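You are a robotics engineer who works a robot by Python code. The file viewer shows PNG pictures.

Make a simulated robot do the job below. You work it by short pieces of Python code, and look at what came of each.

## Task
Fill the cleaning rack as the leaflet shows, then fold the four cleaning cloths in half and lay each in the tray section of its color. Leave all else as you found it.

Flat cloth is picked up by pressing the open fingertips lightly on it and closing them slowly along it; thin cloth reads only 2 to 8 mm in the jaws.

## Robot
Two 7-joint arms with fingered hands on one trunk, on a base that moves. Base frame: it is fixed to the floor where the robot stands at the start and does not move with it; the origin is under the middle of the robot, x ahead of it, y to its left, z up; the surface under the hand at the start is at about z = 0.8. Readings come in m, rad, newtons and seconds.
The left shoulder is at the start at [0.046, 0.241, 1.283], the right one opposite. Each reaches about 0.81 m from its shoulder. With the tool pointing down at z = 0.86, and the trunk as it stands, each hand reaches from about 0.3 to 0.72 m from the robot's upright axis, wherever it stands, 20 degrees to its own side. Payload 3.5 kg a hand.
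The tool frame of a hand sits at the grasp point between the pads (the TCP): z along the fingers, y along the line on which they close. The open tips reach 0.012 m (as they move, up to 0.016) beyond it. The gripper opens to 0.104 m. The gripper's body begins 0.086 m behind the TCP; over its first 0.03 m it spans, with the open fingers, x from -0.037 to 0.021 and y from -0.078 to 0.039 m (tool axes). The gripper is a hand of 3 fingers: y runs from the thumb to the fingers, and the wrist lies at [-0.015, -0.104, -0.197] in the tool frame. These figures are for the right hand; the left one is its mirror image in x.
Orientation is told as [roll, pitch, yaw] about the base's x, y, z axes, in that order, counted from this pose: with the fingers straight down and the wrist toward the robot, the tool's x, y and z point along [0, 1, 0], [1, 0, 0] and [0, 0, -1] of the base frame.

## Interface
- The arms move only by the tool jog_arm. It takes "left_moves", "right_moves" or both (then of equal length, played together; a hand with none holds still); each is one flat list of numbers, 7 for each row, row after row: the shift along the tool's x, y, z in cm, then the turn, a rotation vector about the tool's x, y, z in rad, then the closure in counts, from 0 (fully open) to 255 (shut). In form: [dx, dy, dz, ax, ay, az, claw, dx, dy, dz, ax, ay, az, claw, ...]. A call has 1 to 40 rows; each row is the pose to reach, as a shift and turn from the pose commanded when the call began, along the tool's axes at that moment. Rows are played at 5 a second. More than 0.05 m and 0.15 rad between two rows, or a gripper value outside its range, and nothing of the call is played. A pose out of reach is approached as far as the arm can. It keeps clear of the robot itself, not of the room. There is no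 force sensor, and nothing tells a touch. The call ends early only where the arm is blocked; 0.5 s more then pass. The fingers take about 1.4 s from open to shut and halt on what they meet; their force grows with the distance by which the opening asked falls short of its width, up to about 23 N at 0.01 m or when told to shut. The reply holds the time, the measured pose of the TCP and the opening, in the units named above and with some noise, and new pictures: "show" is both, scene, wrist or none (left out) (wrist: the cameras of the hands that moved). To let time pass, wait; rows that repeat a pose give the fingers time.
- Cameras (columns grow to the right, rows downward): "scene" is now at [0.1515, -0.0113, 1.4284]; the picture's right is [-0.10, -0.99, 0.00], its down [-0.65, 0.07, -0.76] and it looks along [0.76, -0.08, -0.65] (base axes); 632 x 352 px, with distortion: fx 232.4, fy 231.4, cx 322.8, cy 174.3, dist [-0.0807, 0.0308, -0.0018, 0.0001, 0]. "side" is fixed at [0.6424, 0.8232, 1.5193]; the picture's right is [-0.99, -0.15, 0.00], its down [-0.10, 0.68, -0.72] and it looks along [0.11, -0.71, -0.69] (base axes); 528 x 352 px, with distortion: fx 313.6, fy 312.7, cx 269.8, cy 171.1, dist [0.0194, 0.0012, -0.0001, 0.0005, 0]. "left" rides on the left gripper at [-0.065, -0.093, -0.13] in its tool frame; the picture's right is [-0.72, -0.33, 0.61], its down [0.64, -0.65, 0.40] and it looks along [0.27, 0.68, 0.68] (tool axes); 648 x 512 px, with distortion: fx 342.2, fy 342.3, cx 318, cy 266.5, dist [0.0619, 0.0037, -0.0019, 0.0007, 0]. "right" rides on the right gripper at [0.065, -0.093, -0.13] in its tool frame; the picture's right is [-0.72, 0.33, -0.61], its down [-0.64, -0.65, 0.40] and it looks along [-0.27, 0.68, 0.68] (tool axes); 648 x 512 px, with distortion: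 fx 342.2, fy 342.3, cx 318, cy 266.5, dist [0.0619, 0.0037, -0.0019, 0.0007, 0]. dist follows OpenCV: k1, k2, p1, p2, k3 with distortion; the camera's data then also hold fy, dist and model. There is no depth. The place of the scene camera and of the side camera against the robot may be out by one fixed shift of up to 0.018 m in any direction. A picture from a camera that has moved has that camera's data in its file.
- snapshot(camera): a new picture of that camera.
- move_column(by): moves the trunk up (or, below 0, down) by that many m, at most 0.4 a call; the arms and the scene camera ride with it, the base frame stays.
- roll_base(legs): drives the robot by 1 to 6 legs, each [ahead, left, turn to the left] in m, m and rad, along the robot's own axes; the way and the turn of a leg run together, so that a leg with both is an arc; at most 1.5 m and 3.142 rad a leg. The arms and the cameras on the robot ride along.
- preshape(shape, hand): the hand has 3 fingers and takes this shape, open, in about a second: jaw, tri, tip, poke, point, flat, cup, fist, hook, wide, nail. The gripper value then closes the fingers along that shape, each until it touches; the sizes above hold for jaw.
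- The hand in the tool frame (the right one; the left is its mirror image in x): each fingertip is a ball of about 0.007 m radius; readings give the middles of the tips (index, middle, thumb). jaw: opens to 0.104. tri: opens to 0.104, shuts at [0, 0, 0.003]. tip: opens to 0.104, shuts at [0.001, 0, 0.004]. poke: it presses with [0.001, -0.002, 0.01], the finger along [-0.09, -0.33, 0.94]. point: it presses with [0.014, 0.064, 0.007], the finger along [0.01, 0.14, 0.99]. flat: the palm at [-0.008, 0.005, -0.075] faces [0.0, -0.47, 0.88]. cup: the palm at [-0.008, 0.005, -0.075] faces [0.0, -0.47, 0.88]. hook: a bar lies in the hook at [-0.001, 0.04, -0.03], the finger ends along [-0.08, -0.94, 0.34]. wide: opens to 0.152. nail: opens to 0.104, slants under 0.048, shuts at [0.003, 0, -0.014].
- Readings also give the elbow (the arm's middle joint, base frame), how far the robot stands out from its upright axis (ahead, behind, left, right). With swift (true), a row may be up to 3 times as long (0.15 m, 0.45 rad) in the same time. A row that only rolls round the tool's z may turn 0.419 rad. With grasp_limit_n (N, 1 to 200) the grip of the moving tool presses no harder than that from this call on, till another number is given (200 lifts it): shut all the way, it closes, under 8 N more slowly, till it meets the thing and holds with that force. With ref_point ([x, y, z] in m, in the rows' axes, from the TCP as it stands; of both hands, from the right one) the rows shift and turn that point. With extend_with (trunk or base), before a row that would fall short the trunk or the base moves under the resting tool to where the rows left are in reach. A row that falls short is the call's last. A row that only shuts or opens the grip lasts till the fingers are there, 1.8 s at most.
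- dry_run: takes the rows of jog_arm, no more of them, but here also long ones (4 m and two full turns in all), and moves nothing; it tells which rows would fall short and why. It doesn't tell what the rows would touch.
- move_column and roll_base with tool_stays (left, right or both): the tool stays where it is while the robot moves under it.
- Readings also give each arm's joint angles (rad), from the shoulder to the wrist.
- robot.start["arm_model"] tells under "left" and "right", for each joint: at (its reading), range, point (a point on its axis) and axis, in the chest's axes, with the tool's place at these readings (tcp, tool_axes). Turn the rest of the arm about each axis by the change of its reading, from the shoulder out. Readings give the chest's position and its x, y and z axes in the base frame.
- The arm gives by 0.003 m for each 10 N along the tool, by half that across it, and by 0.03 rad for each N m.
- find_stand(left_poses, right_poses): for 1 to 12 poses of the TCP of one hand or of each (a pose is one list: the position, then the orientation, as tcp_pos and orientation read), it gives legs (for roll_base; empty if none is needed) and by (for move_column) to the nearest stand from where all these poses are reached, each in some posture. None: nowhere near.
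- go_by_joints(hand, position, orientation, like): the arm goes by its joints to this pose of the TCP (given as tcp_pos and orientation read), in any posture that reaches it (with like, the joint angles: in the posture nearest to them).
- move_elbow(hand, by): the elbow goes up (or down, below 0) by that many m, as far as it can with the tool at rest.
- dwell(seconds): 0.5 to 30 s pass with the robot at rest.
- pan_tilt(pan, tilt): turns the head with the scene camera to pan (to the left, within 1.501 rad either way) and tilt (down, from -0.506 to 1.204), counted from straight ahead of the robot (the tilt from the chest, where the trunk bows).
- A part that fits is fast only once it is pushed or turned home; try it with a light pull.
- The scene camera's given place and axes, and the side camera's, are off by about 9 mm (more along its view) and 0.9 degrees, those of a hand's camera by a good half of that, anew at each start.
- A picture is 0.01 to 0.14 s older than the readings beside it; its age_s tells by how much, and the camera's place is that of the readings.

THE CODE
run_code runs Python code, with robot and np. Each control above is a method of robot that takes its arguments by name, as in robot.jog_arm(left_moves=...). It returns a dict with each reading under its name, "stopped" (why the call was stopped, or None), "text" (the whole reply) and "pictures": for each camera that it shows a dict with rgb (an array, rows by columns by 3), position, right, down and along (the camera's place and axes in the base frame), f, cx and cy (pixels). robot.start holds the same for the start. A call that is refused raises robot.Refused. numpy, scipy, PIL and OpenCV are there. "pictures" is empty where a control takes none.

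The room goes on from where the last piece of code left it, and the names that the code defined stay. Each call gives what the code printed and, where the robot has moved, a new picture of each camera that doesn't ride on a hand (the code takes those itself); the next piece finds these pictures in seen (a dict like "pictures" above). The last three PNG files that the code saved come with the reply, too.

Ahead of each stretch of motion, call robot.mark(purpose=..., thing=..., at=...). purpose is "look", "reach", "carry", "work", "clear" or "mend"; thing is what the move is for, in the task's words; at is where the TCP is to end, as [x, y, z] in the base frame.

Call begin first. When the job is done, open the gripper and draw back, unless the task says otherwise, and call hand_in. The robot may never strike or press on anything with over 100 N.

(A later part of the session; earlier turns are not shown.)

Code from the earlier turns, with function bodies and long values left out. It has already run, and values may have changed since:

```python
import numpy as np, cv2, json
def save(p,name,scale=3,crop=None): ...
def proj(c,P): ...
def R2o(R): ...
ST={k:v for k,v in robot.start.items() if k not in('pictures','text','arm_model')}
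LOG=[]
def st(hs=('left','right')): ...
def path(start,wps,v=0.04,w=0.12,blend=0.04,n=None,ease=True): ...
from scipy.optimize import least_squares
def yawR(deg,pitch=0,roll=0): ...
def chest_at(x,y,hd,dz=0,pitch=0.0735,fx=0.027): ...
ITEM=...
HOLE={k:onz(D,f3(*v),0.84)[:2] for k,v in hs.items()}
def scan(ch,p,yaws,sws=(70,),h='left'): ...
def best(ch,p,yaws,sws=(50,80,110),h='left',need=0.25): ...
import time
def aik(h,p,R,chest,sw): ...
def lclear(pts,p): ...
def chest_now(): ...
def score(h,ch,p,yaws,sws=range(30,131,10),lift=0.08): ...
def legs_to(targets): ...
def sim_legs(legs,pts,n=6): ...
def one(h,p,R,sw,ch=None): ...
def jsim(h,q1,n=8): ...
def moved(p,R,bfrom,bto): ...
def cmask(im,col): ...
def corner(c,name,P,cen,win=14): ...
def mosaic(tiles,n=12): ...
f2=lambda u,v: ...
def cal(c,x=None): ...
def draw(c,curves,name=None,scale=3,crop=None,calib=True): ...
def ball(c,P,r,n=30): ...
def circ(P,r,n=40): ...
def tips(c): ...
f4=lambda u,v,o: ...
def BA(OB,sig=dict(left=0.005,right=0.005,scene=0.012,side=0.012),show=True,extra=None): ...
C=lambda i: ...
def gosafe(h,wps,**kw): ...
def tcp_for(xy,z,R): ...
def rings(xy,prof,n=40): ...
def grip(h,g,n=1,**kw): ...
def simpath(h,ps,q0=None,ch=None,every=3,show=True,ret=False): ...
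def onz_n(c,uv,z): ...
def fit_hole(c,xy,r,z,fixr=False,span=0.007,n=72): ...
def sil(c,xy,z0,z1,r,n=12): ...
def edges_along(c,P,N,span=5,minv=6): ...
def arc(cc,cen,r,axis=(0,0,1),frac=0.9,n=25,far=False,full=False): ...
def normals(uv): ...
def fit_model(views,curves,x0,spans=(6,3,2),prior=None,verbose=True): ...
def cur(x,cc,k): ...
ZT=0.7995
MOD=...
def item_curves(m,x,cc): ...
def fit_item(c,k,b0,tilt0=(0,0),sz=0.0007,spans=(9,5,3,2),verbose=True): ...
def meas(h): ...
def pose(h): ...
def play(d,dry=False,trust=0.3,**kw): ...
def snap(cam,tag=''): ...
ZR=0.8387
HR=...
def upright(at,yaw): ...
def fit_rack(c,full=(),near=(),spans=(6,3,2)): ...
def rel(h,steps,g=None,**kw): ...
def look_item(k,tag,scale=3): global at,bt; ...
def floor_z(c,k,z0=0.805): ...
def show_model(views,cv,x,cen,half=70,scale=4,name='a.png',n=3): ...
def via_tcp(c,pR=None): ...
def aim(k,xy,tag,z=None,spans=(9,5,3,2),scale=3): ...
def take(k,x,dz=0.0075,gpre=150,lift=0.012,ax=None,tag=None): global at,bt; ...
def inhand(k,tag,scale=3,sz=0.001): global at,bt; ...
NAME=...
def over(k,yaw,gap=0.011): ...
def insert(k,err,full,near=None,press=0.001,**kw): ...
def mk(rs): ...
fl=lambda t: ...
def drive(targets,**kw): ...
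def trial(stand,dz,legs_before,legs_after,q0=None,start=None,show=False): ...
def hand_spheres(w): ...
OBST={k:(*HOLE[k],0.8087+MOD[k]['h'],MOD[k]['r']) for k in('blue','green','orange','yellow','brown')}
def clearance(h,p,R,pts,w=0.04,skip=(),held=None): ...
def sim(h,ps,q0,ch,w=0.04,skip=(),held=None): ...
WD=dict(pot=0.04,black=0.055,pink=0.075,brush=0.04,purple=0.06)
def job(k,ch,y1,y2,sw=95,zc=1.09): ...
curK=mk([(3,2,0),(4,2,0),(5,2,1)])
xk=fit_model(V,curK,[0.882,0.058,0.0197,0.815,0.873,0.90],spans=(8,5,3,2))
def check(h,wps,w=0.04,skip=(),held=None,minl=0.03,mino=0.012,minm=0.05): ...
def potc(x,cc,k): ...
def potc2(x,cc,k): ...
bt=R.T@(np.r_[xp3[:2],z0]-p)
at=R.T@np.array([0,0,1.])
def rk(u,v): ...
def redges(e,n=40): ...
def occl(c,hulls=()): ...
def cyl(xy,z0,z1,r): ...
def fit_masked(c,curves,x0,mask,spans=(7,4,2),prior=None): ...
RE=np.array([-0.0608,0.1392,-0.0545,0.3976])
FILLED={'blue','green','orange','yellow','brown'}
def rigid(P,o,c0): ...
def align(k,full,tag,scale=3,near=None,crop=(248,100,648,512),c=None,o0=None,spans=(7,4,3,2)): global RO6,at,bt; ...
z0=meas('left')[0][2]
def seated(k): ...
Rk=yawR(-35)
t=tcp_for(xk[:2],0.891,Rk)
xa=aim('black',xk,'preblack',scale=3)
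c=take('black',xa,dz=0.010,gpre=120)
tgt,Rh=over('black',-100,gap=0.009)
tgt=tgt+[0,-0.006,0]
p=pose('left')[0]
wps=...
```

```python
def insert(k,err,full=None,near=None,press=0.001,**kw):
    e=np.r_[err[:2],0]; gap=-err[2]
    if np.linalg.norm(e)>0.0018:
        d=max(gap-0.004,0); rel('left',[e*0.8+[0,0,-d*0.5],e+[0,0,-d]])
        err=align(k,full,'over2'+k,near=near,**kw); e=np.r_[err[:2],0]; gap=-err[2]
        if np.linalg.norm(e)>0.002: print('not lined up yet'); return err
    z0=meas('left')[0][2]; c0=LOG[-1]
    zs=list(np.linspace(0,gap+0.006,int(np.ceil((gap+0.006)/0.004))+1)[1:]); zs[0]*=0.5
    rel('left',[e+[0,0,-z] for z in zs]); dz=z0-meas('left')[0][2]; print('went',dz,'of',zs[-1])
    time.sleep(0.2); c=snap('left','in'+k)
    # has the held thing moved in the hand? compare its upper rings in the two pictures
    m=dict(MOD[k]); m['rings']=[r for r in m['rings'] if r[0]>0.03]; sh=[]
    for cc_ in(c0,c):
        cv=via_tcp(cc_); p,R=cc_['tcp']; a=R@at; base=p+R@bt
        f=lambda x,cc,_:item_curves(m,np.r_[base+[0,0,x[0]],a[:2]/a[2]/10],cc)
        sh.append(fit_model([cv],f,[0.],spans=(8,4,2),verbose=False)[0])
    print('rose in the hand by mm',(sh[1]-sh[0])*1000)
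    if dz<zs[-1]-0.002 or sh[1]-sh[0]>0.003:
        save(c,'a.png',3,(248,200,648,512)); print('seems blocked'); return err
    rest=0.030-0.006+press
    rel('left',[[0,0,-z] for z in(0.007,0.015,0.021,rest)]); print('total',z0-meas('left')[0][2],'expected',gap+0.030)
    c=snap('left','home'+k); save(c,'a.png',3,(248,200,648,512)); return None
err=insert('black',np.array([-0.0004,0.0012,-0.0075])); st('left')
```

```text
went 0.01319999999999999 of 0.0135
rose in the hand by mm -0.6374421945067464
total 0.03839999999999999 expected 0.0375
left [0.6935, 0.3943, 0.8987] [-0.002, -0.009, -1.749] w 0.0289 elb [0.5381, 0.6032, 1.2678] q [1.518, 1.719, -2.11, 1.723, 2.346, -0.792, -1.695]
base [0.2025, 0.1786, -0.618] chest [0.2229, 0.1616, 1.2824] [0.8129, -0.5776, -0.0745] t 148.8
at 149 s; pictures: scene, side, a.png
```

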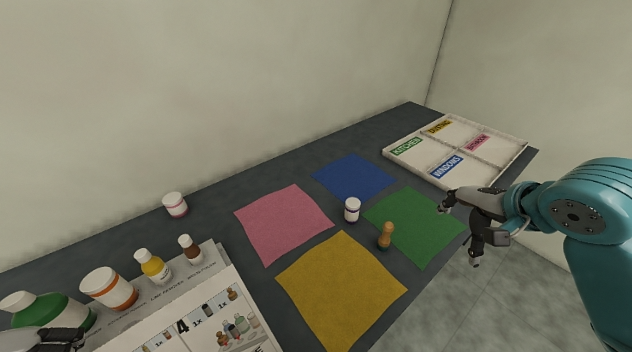

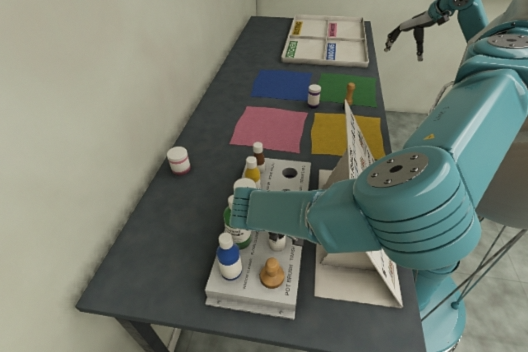

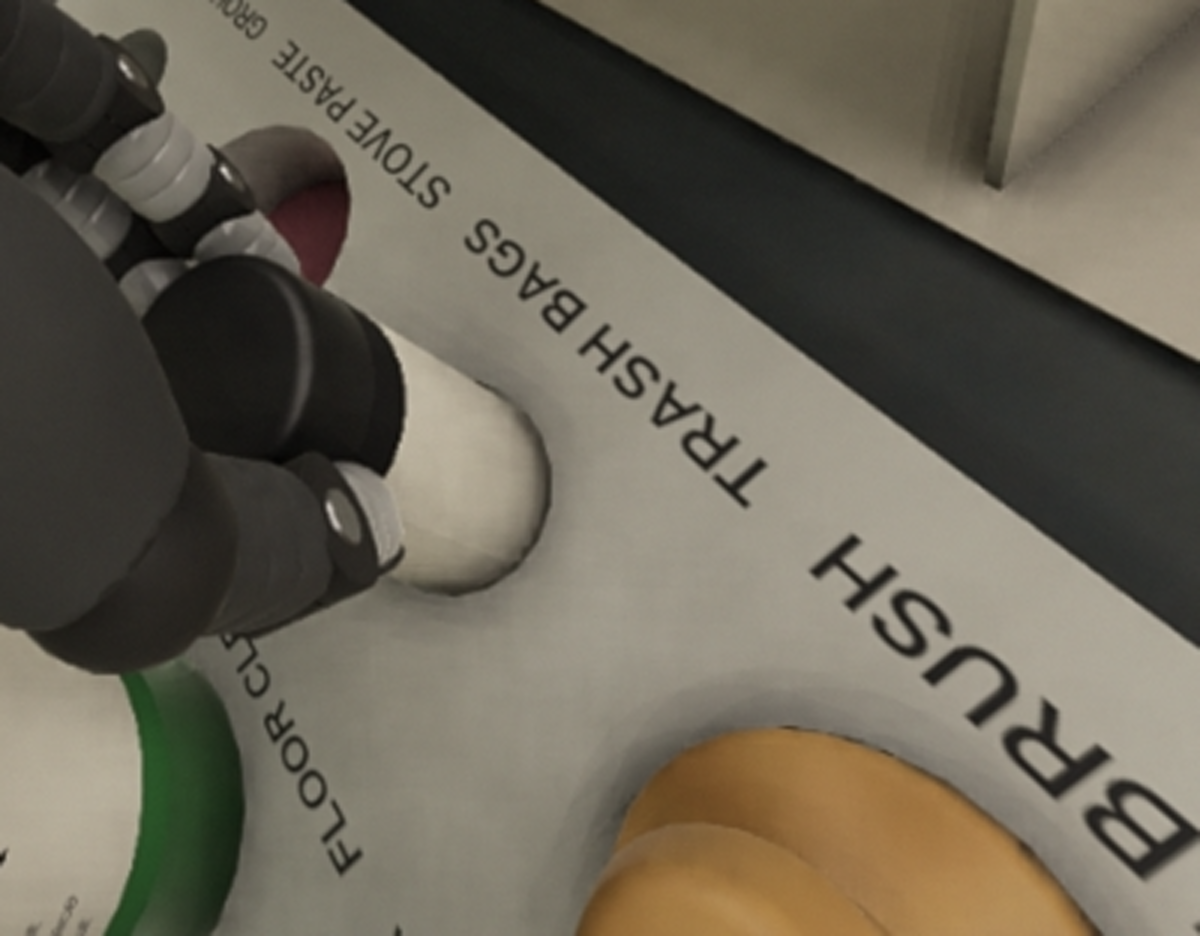

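```python
seated('black')
def hand_spheres(w):
    a=w/2+0.007
    return np.array([[0.002,a,0.003,0.016],[0.002,a+0.014,-0.022,0.019],[0.002,0.6*a+0.024,-0.05,0.02],[0.003,0.025,-0.082,0.025],[0,-a,0.003,0.009],[0,-0.85*a-0.011,-0.018,0.011],[0,-0.55*a-0.024,-0.05,0.014],[0,-0.052,-0.09,0.022],[0.008,-0.015,-0.11,0.03],[0.01,-0.06,-0.145,0.036],[0.015,-0.104,-0.197,0.052],[-0.068,-0.097,-0.138,0.024],[-0.03,-0.09,-0.16,0.02]])
ITEM.update(pink=(1.047,0.133,0.860))
def job(k,ch,y1,y2,sw=97,zc=1.08):
    t=np.array(ITEM[k]); hh=np.r_[HOLE[k],t[2]+0.009]; q,m,d,_=one('left',t,yawR(y1),sw,ch)
    if d>0.575: return 'far %.3f'%d
    if k=='pink': wps=[([t[0]-0.01,t[1],zc-0.03],),([0.80,0.25,zc+0.01],yawR(-70)),([hh[0],hh[1],zc-0.03],yawR(y2)),(hh,)]
    else: wps=[([t[0]+0.01,t[1]+0.01,1.0],),([0.70,-0.08,1.02],yawR((y1+y2)/2)),([hh[0],hh[1]-0.02,1.01],yawR(y2)),(hh+[0,0,0.06],),(hh,)]
    return 'd0 %.3f m0 %.2f '%(d,m)+sim('left',path((t,yawR(y1),0),wps),q,ch,WD[k]-0.005,(k,))[1]
for b in[(0.215,0.1,-55,0),(0.215,0.05,-52,0),(0.215,0.14,-52,0),(0.2,0.05,-35,0),(0.15,0.05,-35,0)]:
    ch=chest_at(b[0],b[1],np.radians(b[2]),b[3]); print(b)
    for k in('pink','brush','purple'):
        for y2 in(-100,-112): print('  ',k,y2,job(k,ch,-75 if k!='pink' else -8,y2))
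```

```text
(0.215, 0.1, -55, 0)
   pink -100 d0 0.556 m0 0.77 leaf 0.051(23) obj 0.008(black 6) m 0.05 e 0.000 sw 111 d 0.420
   pink -112 d0 0.556 m0 0.77 leaf 0.066(36) obj 0.013(black 6) m 0.12 e 0.000 sw 114 d 0.429
   brush -100 d0 0.439 m0 0.67 leaf 0.052(36) obj 0.056(yellow 8) m 0.18 e 0.000 sw 98 d 0.364
   brush -112 d0 0.439 m0 0.67 leaf 0.063(36) obj 0.053(yellow 6) m 0.25 e 0.000 sw 99 d 0.377
   purple -100 d0 0.487 m0 0.78 leaf 0.058(11) obj 0.051(yellow 7) m 0.17 e 0.000 sw 118 d 0.355
   purple -112 d0 0.487 m0 0.78 leaf 0.082(11) obj 0.043(yellow 7) m 0.19 e 0.000 sw 118 d 0.370
(0.215, 0.05, -52, 0)
   pink -100 d0 0.560 m0 0.73 leaf 0.048(23) obj 0.008(black 6) m 0.09 e 0.000 sw 112 d 0.444
   pink -112 d0 0.560 m0 0.73 leaf 0.064(36) obj 0.013(black 6) m 0.16 e 0.000 sw 115 d 0.453
   brush -100 d0 0.406 m0 0.63 leaf 0.040(36) obj 0.056(yellow 8) m 0.15 e 0.000 sw 95 d 0.383
   brush -112 d0 0.406 m0 0.63 leaf 0.047(36) obj 0.053(yellow 6) m 0.23 e 0.000 sw 95 d 0.395
   purple -100 d0 0.459 m0 0.76 leaf 0.058(11) obj 0.051(yellow 7) m 0.15 e 0.000 sw 114 d 0.366
   purple -112 d0 0.459 m0 0.76 leaf 0.082(11) obj 0.043(yellow 7) m 0.16 e 0.000 sw 115 d 0.380
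(0.215, 0.14, -52, 0)
   pink -100 d0 0.567 m0 0.63 leaf 0.062(11) obj 0.008(black 6) m 0.18 e 0.000 sw 115 d 0.400
   pink -112 d0 0.567 m0 0.63 leaf 0.084(36) obj 0.013(black 6) m 0.18 e 0.000 sw 117 d 0.411
   brush -100 d0 0.486 m0 0.54 leaf 0.060(11) obj 0.056(yellow 8) m 0.22 e 0.000 sw 105 d 0.353
   brush -112 d0 0.486 m0 0.54 leaf 0.083(11) obj 0.053(yellow 6) m 0.22 e 0.000 sw 107 d 0.368
   purple -100 d0 0.532 m0 0.66 leaf 0.058(11) obj 0.051(yellow 7) m 0.27 e 0.000 sw 121 d 0.357
   purple -112 d0 0.532 m0 0.66 leaf 0.082(11) obj 0.043(yellow 7) m 0.35 e 0.000 sw 121 d 0.374
(0.2, 0.05, -35, 0)
   pink -100 far 0.615
   pink -112 far 0.615
   brush -100 d0 0.469 m0 0.43 leaf 0.060(11) obj 0.056(yellow 8) m 0.27 e 0.000 sw 115 d 0.409
   brush -112 d0 0.469 m0 0.43 leaf 0.083(11) obj 0.053(yellow 6) m 0.39 e 0.000 sw 117 d 0.424
   purple -100 d0 0.531 m0 0.51 leaf 0.058(11) obj 0.051(yellow 7) m 0.48 e 0.000 sw 116 d 0.405
   purple -112 d0 0.531 m0 0.51 leaf 0.082(11) obj 0.043(yellow 7) m 0.54 e 0.000 sw 114 d 0.422
(0.15, 0.05, -35, 0)
   pink -100 far 0.662
   pink -112 far 0.662
   brush -100 d0 0.483 m0 0.50 leaf 0.060(11) obj 0.056(yellow 8) m 0.47 e 0.000 sw 117 d 0.452
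   brush -112 d0 0.483 m0 0.50 leaf 0.083(11) obj 0.053(yellow 6) m 0.47 e 0.000 sw 116 d 0.468
   purple -100 d0 0.556 m0 0.47 leaf 0.058(11) obj 0.051(yellow 7) m 0.51 e 0.000 sw 114 d 0.449
   purple -112 d0 0.556 m0 0.47 leaf 0.067(20) obj 0.043(yellow 7) m 0.51 e 0.000 sw 111 d 0.467
at 149 s; pictures: none, as the robot has not moved
```

```python
E_=(0.222,0.125,np.radians(-54)); Rj=yawR(-8); t=tcp_for([1.048,0.132],0.860,Rj); p=pose('left')[0]
tp,tR=moved([1.01,0.14,1.04],Rj,E_,ST['robot x, y, heading']); print(tp,R2o(tR))
wps=[([p[0],p[1],1.06],),([0.78,0.41,1.075],yawR(-60),90),(tp,tR,55)]
check('left',wps,w=0.055,skip=('black',))
print(sim_legs(legs_to([E_]),[tp,pose('right')[0]]).round(2))
robot.mark(purpose='clear',thing=NAME['black'],at=fl([p[0],p[1],1.06]))
grip('left',120)
robot.mark(purpose='reach',thing=NAME['pink'],at=fl(t))
gosafe('left',wps); drive([E_]); st()
wps=[(t+[0,0,0.09],Rj),(t+[0,0,0.03],Rj,55)]
check('left',wps+[(t,)],w=0.08,skip=('pink',))
gosafe('left',wps); st('left')
xa=aim('pink',[1.048,0.132],'prepink',scale=3)
```

```text
[0.9446 0.444  1.04  ] [0.     0.     0.1849]
leaf 0.062(11) obj 0.022(pot 4) m 0.51 e 0.000 sw 95 d 0.472
[[ 0.96  0.4   1.04  0.33 -0.29  1.04]
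 [ 0.98  0.35  1.04  0.31 -0.3   1.04]
 [ 0.99  0.29  1.04  0.29 -0.32  1.04]
 [ 1.    0.24  1.04  0.27 -0.33  1.04]
 [ 1.01  0.19  1.04  0.25 -0.34  1.04]
 [ 1.01  0.14  1.04  0.22 -0.35  1.04]]
left [1.0092, 0.1405, 1.0412] [0.0, 0.0, -0.135] w 0.0826 elb [0.7122, 0.3702, 1.2729] q [1.396, 1.511, -1.44, 1.463, 1.061, -1.011, 0.932]
right [0.223, -0.352, 1.0449] [-0.001, 0.0, -0.94] w 0.1037 elb [-0.0323, -0.2143, 1.0365] q [0.279, 0.571, 0.002, 2.48, 0.546, -1.916, 0.468]
base [0.2219, 0.1236, -0.94] chest [0.2366, 0.1019, 1.2807] [0.5883, -0.8051, -0.0755] t 156.6
leaf 0.110(17) obj 0.119(yellow 25) m 0.80 e 0.000 sw 113 d 0.554
left [1.0481, 0.1308, 0.8878] [0.0, 0.0, -0.135] w 0.0827 elb [0.7293, 0.2927, 1.2076] q [1.107, 1.187, -1.506, 0.934, 1.119, -0.595, 0.906]
base [0.222, 0.1235, -0.941] chest [0.2367, 0.1021, 1.2807] [0.588, -0.8053, -0.0753] t 158.7
n 70 med px 0.16 inl 61
aim pink [1.0466 0.1313 0.802 ] shift [-1.3552 -0.6932]
at 159 s; pictures: scene, side, a.png
```

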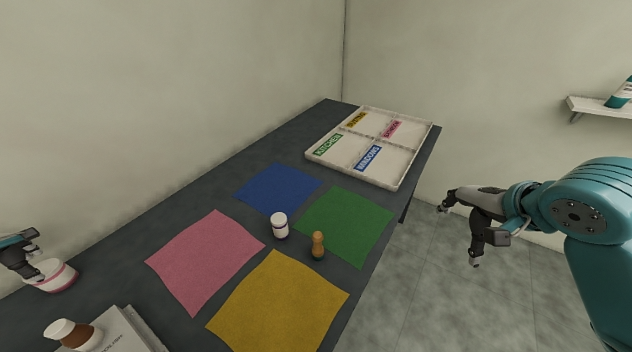

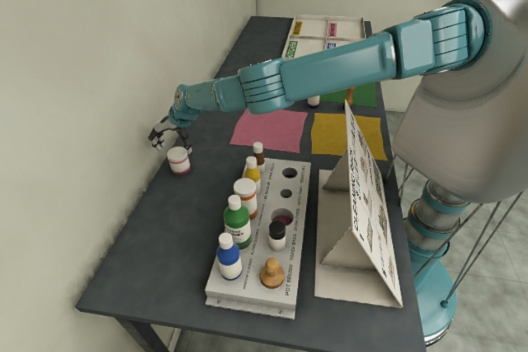

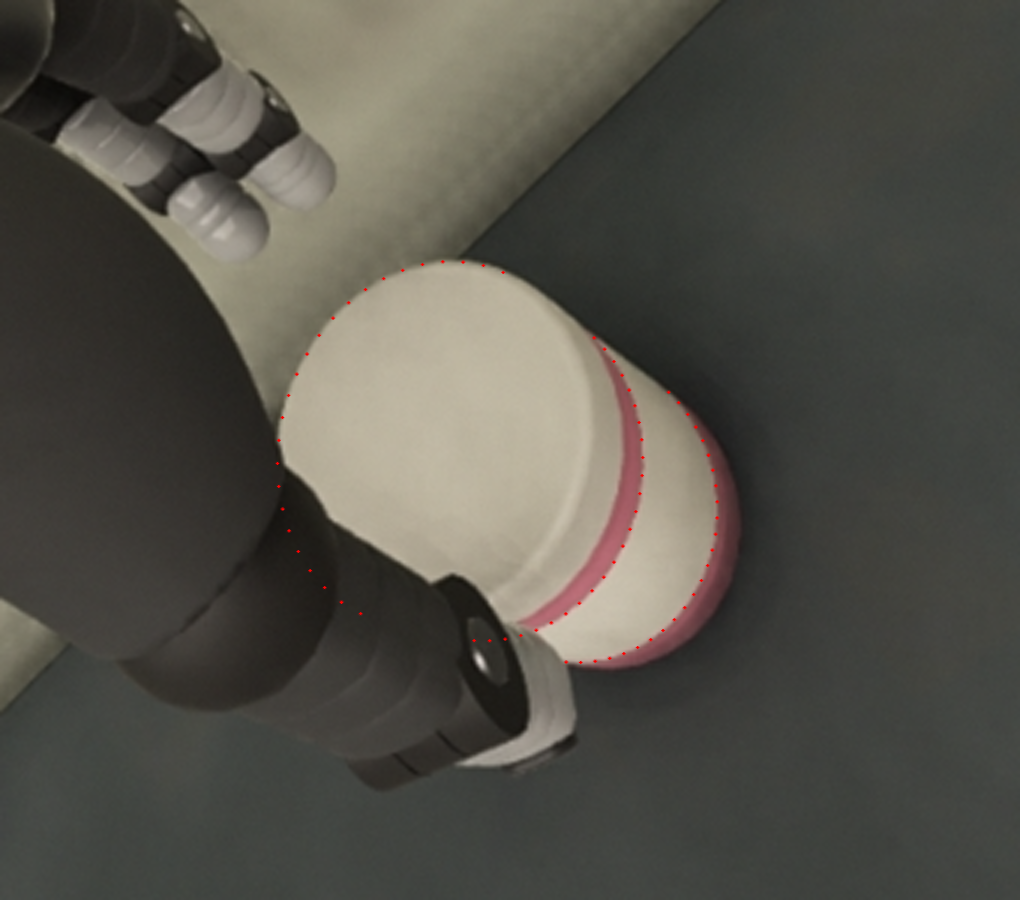

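```python
c=take('pink',xa,dz=0.008,gpre=72,ax=(0.003,0.0003,0))
assert ST['left_grip_width']>0.04
tgt,Rh=over('pink',-112,gap=0.009); tgt=tgt+[-0.001,-0.0055,0]; p=pose('left')[0]
wps=[([p[0]-0.03,p[1]+0.01,1.03],upright(at,-20)),([0.80,0.22,1.08],upright(at,-75)),([tgt[0],tgt[1]-0.01,1.05],Rh),(tgt,Rh)]
check('left',wps+[(tgt-[0,0,0.04],)],w=0.06,skip=('pink',),held=(0.06,0.03))
r=gosafe('left',wps,v=0.035); st('left')
err=align('pink',None,'overpink',o0=np.array([-0.001,-0.0055,0.001,0.003,0.004,-0.002]))
```

```text
w 0.055 [[-0.0062, 0.0316, 0.0037], [0.0105, 0.0331, 0.0047], [0.0001, -0.0377, 0.003]]
w 0.0482 [[-0.0055, 0.031, 0.0043], [0.0109, 0.0324, 0.0037], [-0.0005, -0.0353, 0.0024]]
n 56 med px 0.13 inl 53
in hand: was [0.003  0.0003 0.0603] now [0.0033 0.0014 0.0597] [-0.0005  0.0017 -1.    ]
leaf 0.059(36) obj 0.016(green 9) m 0.16 e 0.000 sw 110 d 0.409
left [0.6912, 0.3146, 0.9071] [0.002, -0.004, -1.955] w 0.0476 elb [0.5263, 0.5182, 1.2363] q [1.787, 2.327, -2.197, 1.864, 2.035, -1.093, -1.726]
base [0.222, 0.1235, -0.941] chest [0.2369, 0.102, 1.2802] [0.588, -0.8053, -0.0756] t 167.8
n 56 med px 0.16 inl 50
n 63 med px 0.08 inl 61
tool [0.0041 0.0008 0.0596] was [0.0033 0.0014 0.0597] axis [-0.0115 -0.0047  0.9999] rack [-1.3215 -8.8898  4.8238 -0.0149  4.4183 -2.4974]
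hole - bottom (mm) [-2.1179 -6.5768 -3.9406]
at 168 s; pictures: scene, side, a.png
```

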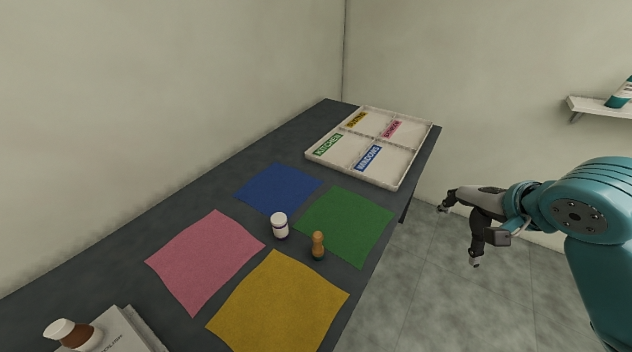

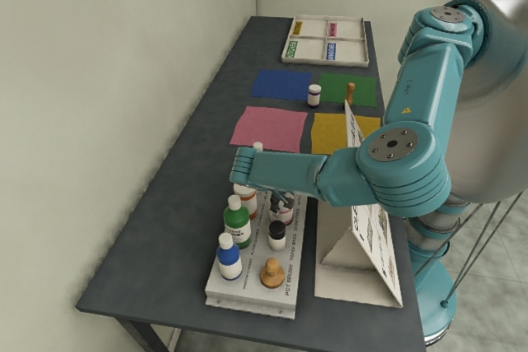

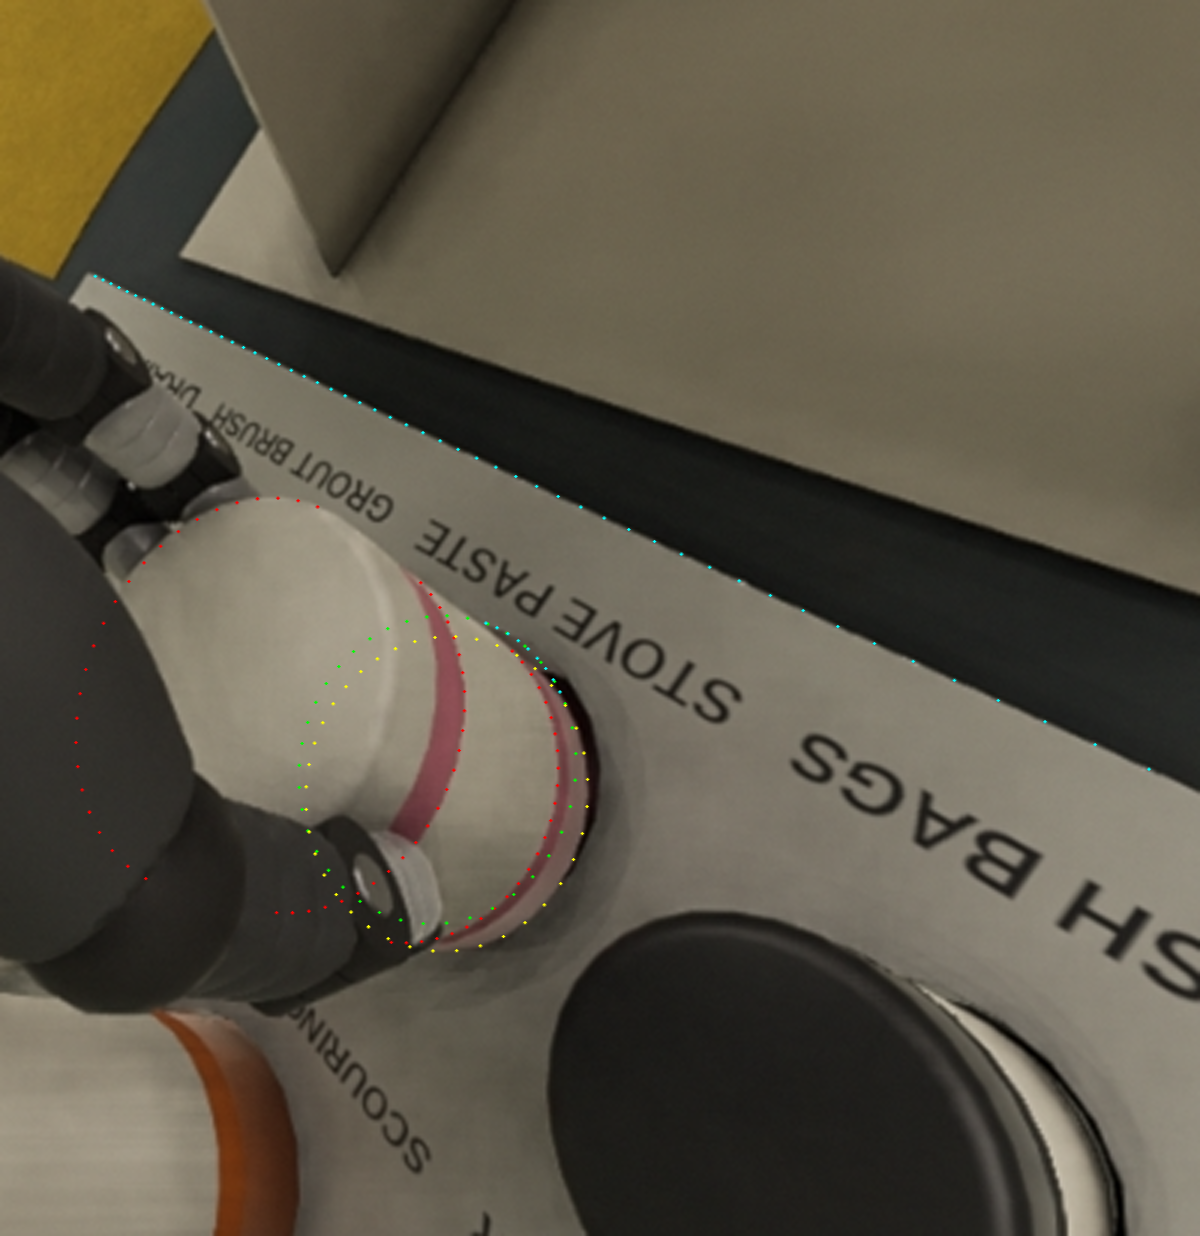

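```python
ib=[i for i,c in enumerate(LOG) if c['tag']=='overblack'][0]; REF=(LOG[ib],np.array([-0.0246,-5.5367,1.041,3.5827,5.9973,-1.5396])/1000,np.r_[HOLE['black'],ZR])
def sample(c,o,c0,u,v):
    U,V=np.meshgrid(u,v); P=rigid(rk(U.ravel(),V.ravel()),o,c0); uv=proj(cal(via_tcp(c)),P).reshape(*U.shape,2).astype(np.float32)
    return cv2.remap(c['rgb'].astype(np.float32).mean(2),uv[...,0],uv[...,1],cv2.INTER_CUBIC,borderValue=0)
def text_matches(c,o,c0,ucs,ref=None,S=0.010,d=0.0002):
    ref=ref or REF; out=[]
    for uc in ucs:
        u=uc+np.arange(-0.016,0.016,d); v=np.arange(-0.056,-0.035,d); n=int(S/d)
        T=sample(*ref,u,v); I=sample(c,o,c0,uc+np.arange(-0.016-S,0.016+S,d),np.arange(-0.056-0.004,-0.035+0.004,d))
        hp=lambda A:cv2.GaussianBlur(A,(0,0),2)-cv2.GaussianBlur(A,(0,0),12)
        M=cv2.matchTemplate(hp(I),hp(T),cv2.TM_CCOEFF_NORMED); j,i=np.unravel_index(M.argmax(),M.shape); du=i*d-S; dv=j*d-0.004
        print('u %.3f score %.2f du %.1f dv %.1f'%(uc,M.max(),du*1000,dv*1000))
        if M.max()>0.6: out.append((rk(np.array([uc]),np.array([-0.0455]))[0],proj(cal(via_tcp(c)),rigid(rk(np.array([uc+du]),np.array([-0.0455+dv])),o,c0))[0]))
    return out
def align_text(k,c,ucs,o0,ref=None):
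    global bt,at,RO6
    c0=np.r_[HOLE[k],ZR]; cv=via_tcp(c); cc=cal(cv); p,R=c['tcp']
    x,a=fit_item(cv,k,p+R@bt,(R@at)[:2],sz=0.0002)
    Mt=text_matches(c,o0,c0,ucs,ref); P=np.array([m[0] for m in Mt]); uv=np.array([m[1] for m in Mt])
    pr=lambda o:np.r_[(proj(cc,rigid(P,o,c0))-uv).ravel()/0.3,(o-o0*[1,1,0,1,1,1])/np.array([0.005,0.005,0.002,0.005,0.005,0.005])]
    o=least_squares(pr,o0,x_scale=0.001).x; print('text only',o*1000)
    hulls=[cyl(x,x[2]+0.002,x[2]+MOD[k]['h'],MOD[k]['r']-0.001)]+[cyl(HOLE[j]+o[:2],ZR,0.8087+MOD[j]['h'],MOD[j]['r']+0.003) for j in FILLED]
    m=occl(cv,hulls); cvv=lambda o,cc:[rigid(Q,o,c0) for Q in redges(RE)+[arc(cc,np.r_[HOLE[j],ZR],HR[j],full=True,n=90) for j in HOLE if j not in FILLED]]
    o,used=fit_masked(cv,cvv,o,m,spans=(2.5,2),prior=pr); RO6=o
    err=c0+o[:3]-x[:3]; print('rack',o*1000,'axis',a,'hole - bottom (mm)',err*1000); bt=R.T@(x[:3]-p); at=R.T@a
    draw(cv,item_curves(MOD[k],x,cc)+[(circ(c0+o[:3],HR[k]),(0,255,0)),(used,(0,255,255)),(circ(x[:3],MOD[k]['r']),(255,255,0))],'a.png',4,(248,180,560,440))
    return err
err=align_text('pink',LOG[-1],[0.075,0.10,0.145,0.17,0.195,0.225,0.24],np.array([-0.001,-0.0055,0.001,0.003,0.004,-0.002]))
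```

```text
n 56 med px 0.17 inl 50
u 0.075 score 0.90 du -0.4 dv -1.2
u 0.100 score 0.89 du -0.4 dv -1.2
u 0.145 score 0.94 du -0.4 dv -1.2
u 0.170 score 0.96 du -0.4 dv -1.0
u 0.195 score 0.96 du -0.4 dv -1.0
u 0.225 score 0.97 du -0.4 dv -1.0
u 0.240 score 0.98 du -0.4 dv -1.0
text only [-2.0878 -5.9579  0.9422  2.6773  4.2709 -3.3132]
n 89 med px 0.10 inl 82
rack [-2.0321 -5.9237  0.9507  2.9078  5.0663 -3.1547] axis [-0.011  -0.0042  0.9999] hole - bottom (mm) [-2.8082 -3.6324 -7.8965]
at 168 s; pictures: a.png
```

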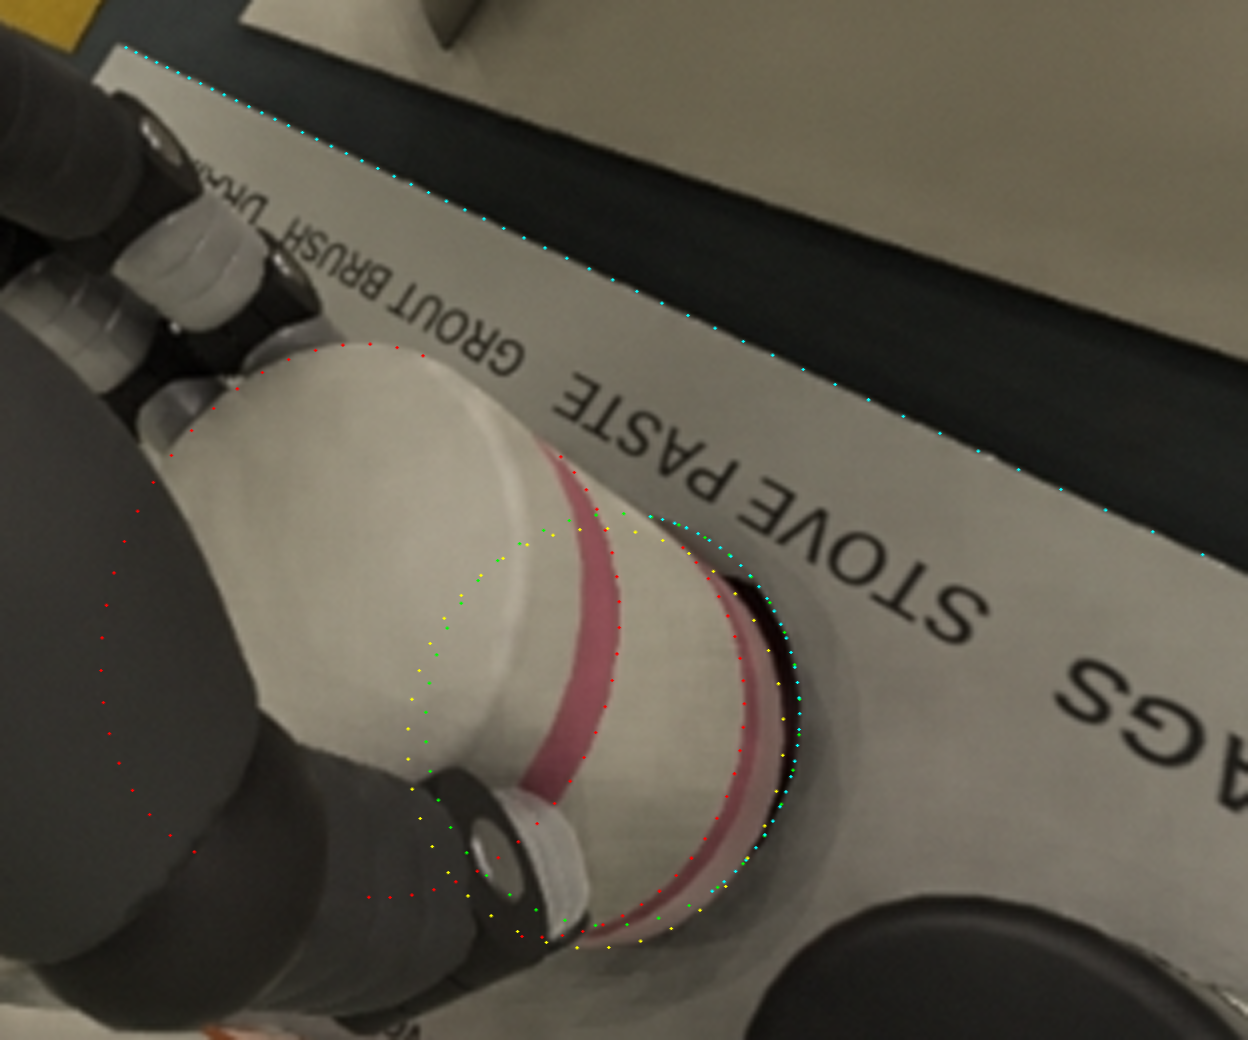

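```python
align_edges=align
UCS={'pink':[0.075,0.10,0.145,0.17,0.195,0.225],'brush':[0.0,0.02,0.065,0.085,0.11,0.15,0.17],'purple':[-0.015,0.0,0.02,0.06,0.085]}
def align(k,full,tag,near=None,o0=None):
    time.sleep(0.3); return align_text(k,snap('left',tag),UCS[k],RO6 if o0 is None else o0)
err=insert('pink',err); st('left')
```

```text
n 54 med px 0.15 inl 50
u 0.075 score 0.81 du 1.4 dv 0.6
u 0.100 score 0.88 du 1.4 dv 0.6
u 0.145 score 0.91 du 1.2 dv 0.6
u 0.170 score 0.95 du 1.2 dv 0.6
u 0.195 score 0.96 du 1.2 dv 0.6
u 0.225 score 0.97 du 1.0 dv 0.6
text only [-1.4814 -5.0858  0.296   1.9457  5.1664 -3.0655]
n 86 med px 0.10 inl 81
rack [-1.4531 -5.056   0.4123  2.7563  4.8995 -3.161 ] axis [-0.0099 -0.0048  0.9999] hole - bottom (mm) [ 0.9257  0.2529 -4.3996]
went 0.010299999999999976 of 0.01039963928317988
rose in the hand by mm 0.023294814356597603
total 0.034600000000000075 expected 0.03439963928317988
left [0.6888, 0.3102, 0.8684] [0.002, -0.004, -1.955] w 0.0476 elb [0.5337, 0.5112, 1.2207] q [1.869, 2.29, -2.353, 1.798, 2.018, -1.018, -1.775]
base [0.222, 0.1235, -0.941] chest [0.2369, 0.1021, 1.2802] [0.588, -0.8053, -0.0756] t 170.8
at 171 s; pictures: scene, side, a.png
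```

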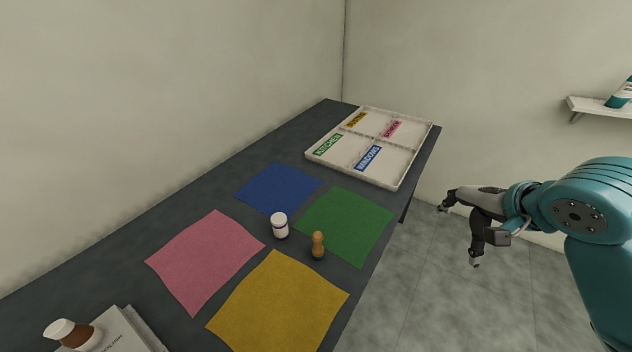

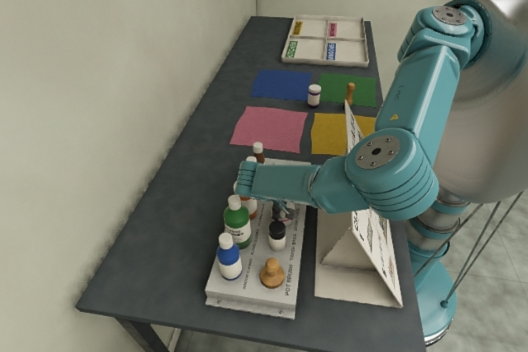

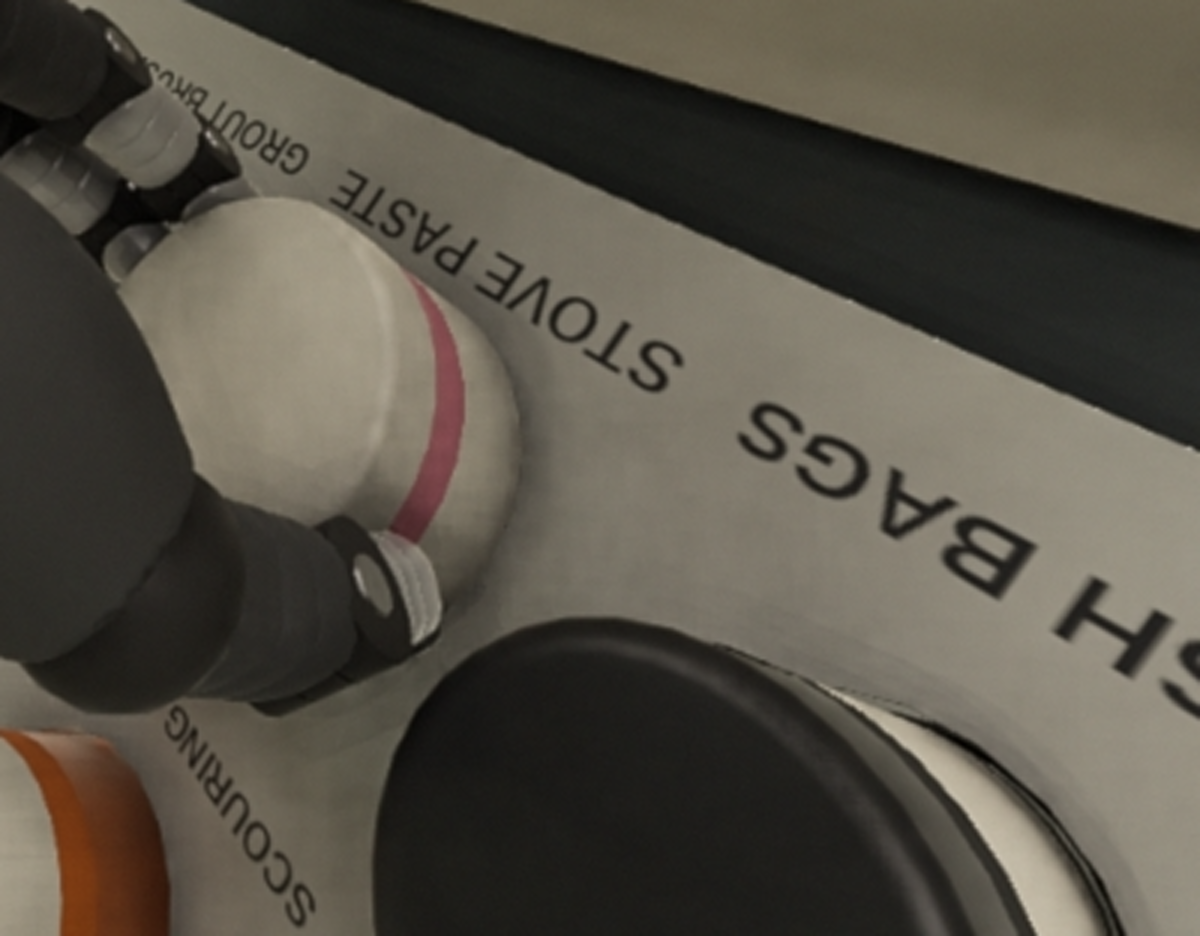

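```python
seated('pink')
iy=[i for i,c in enumerate(LOG) if c['tag']=='preyellow'][0]
V=[LOG[i] for i in(5,1,2,3,7,12)]
xu=fit_model(V,curK,[0.6396,-0.3005,0.023,0.813,0.862,0.881],spans=(5,3,2)); print(xu)
show_model(V,curK,xu,[*xu[:2],0.84],half=55,scale=4,name='a.png',n=3)
curB=mk([(2,3,0),(4,5,0),(6,7,1),(8,9,0)])
V=[LOG[i] for i in(5,1,2,7,12)]
xr=fit_model(V,curB,[0.504,-0.297,0.802,0.0165,0.823,0.0167,0.904,0.012,0.892,0.0145],spans=(5,3,2)); print(xr)
show_model(V,curB,xr,[*xr[:2],0.85],half=60,scale=5,name='b.png',n=3)
```

```text
n 450 med px 0.17 inl 427
[ 0.6393 -0.2996  0.0226  0.8153  0.8604  0.8831]
n 483 med px 0.27 inl 423
[ 0.5035 -0.2955  0.8007  0.0164  0.8239  0.0164  0.9053  0.013   0.8959
  0.0162]
at 171 s; pictures: a.png, b.png
```

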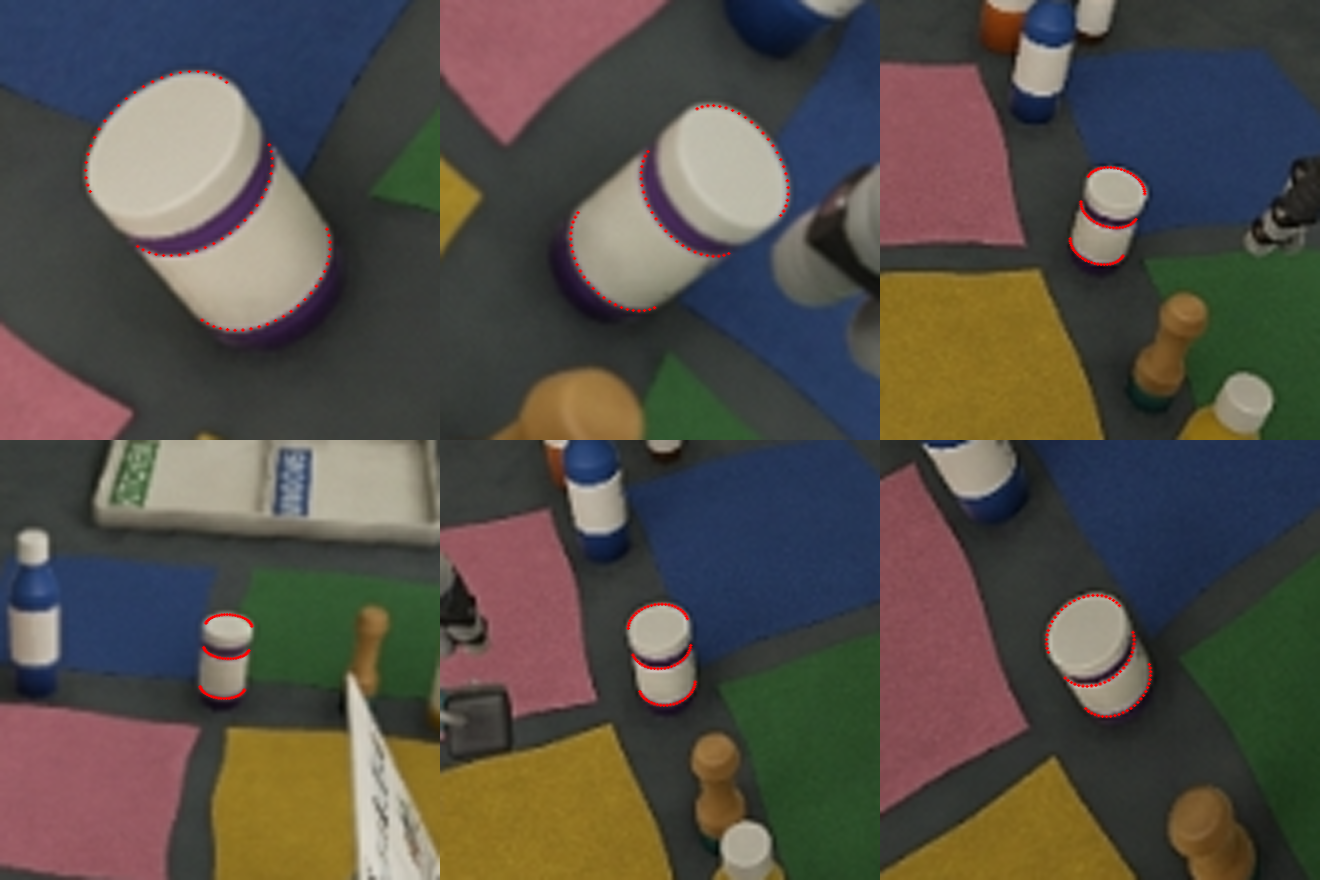

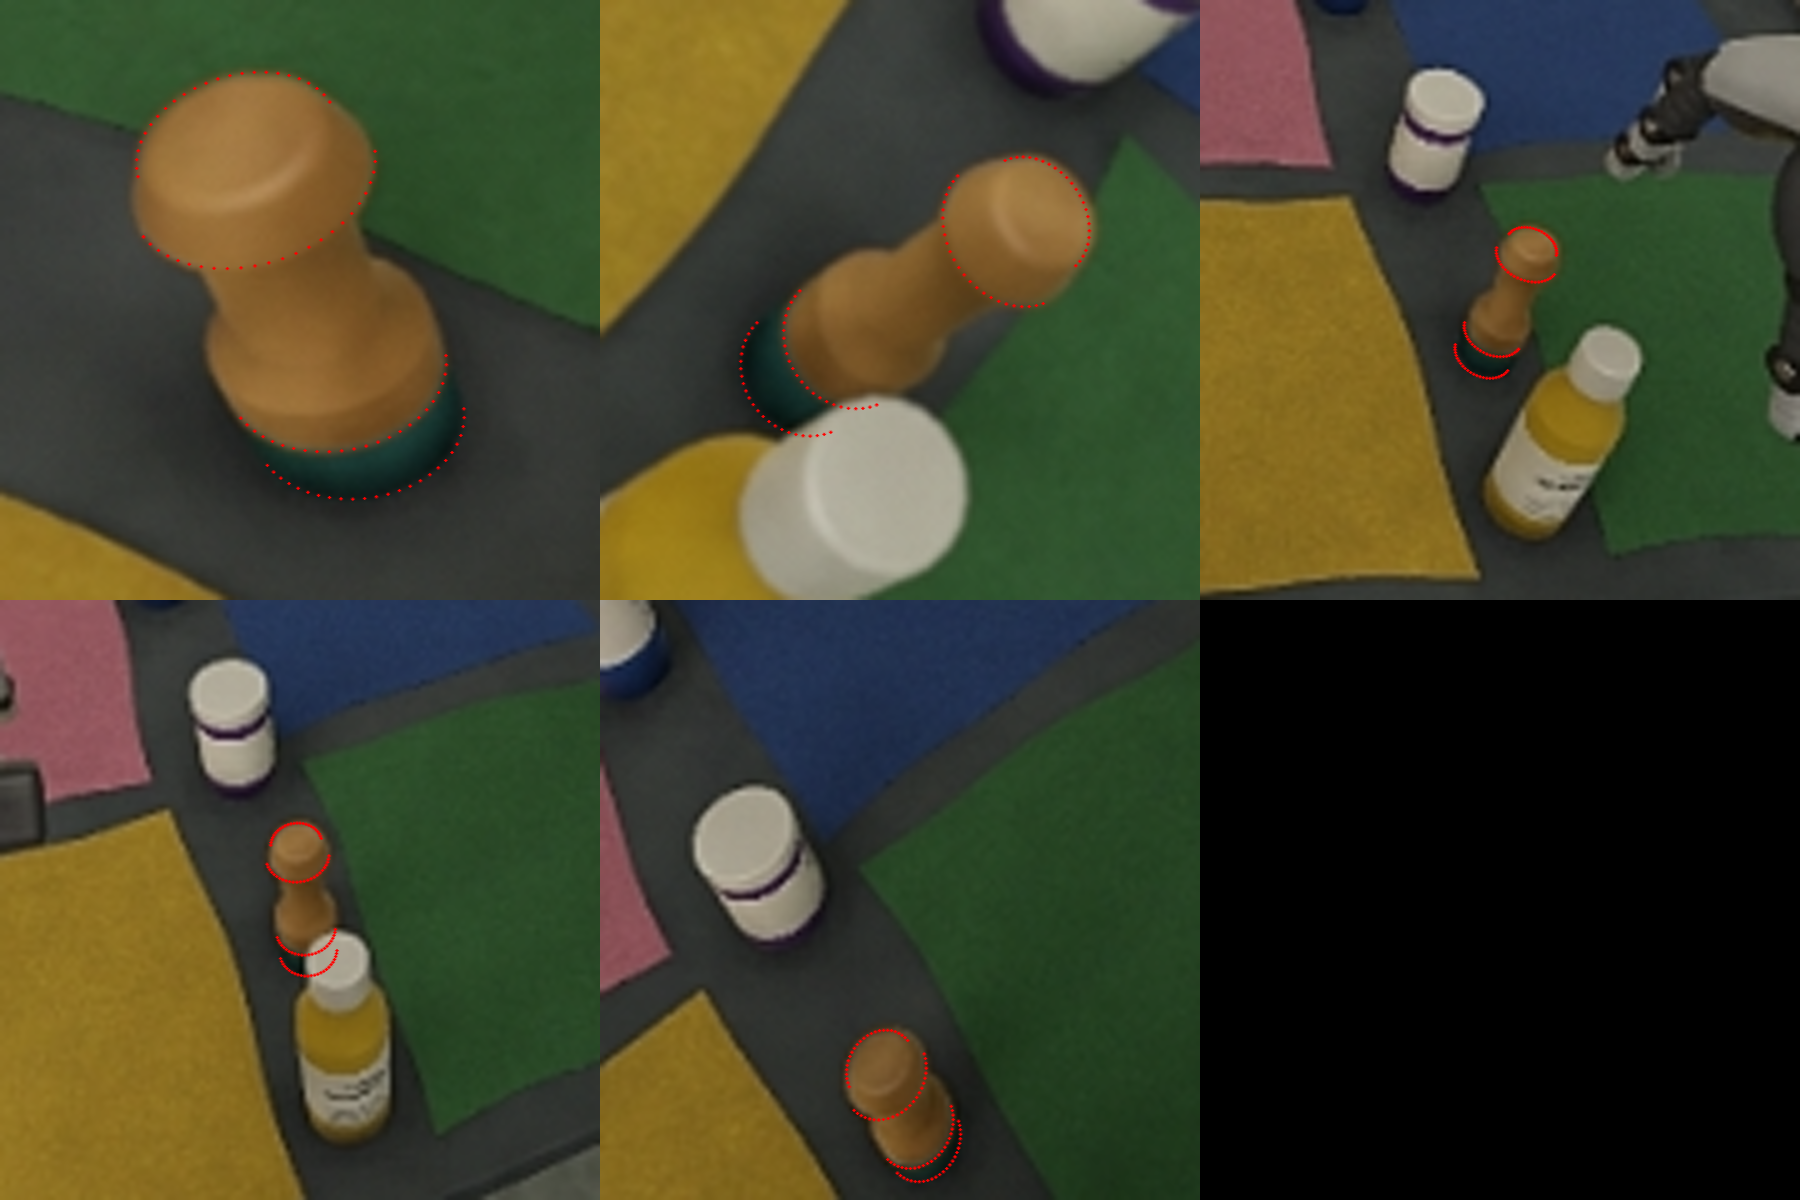

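```python
MOD['purple']=dict(rings=[(xu[3]-ZT,0.0227,0),(xu[4]-ZT,0.0227,0),(xu[5]-ZT,0.0227,1)],h=xu[5]-ZT,r=0.0224)
MOD['brush']=dict(rings=[(0.0015,0.0164,0),(xr[4]-ZT,0.0165,0),(xr[6]-ZT,0.013,1),(xr[8]-ZT,0.0162,0)],h=xr[6]-ZT,r=0.0165)
Ru=yawR(-75); t=tcp_for(xu[:2]+[0.001,-0.003],0.875,Ru); p=pose('left')[0]
wps=[([p[0],p[1]-0.005,1.0],),([0.735,0.10,1.02],yawR(-100)),([0.73,-0.10,1.01],yawR(-85)),(t+[0.005,0.015,0.09],Ru,85),(t+[0,0,0.03],Ru,85)]
check('left',wps+[(t,)],w=0.069,skip=('pink','purple'),mino=0.008)
robot.mark(purpose='clear',thing=NAME['pink'],at=fl([p[0],p[1],1.0]))
grip('left',88)
robot.mark(purpose='reach',thing=NAME['purple'],at=fl(t))
gosafe('left',wps); st('left')
xa=aim('purple',xu[:2]+[0.001,-0.003],'prepurple',scale=3)
```

```text
leaf 0.064(36) obj 0.019(black 5) m 0.19 e 0.000 sw 95 d 0.506
left [0.6338, -0.3009, 0.9066] [-0.003, 0.0, -1.315] w 0.0681 elb [0.6809, 0.0632, 1.1953] q [1.37, 0.412, -1.738, 1.323, 0.876, -0.752, 0.88]
base [0.222, 0.1235, -0.941] chest [0.2366, 0.1022, 1.2812] [0.588, -0.8054, -0.075] t 177.0
n 78 med px 0.13 inl 73
aim purple [ 0.6407 -0.3055  0.8   ] shift [ 0.4282 -2.9219]
at 177 s; pictures: scene, side, a.png
```

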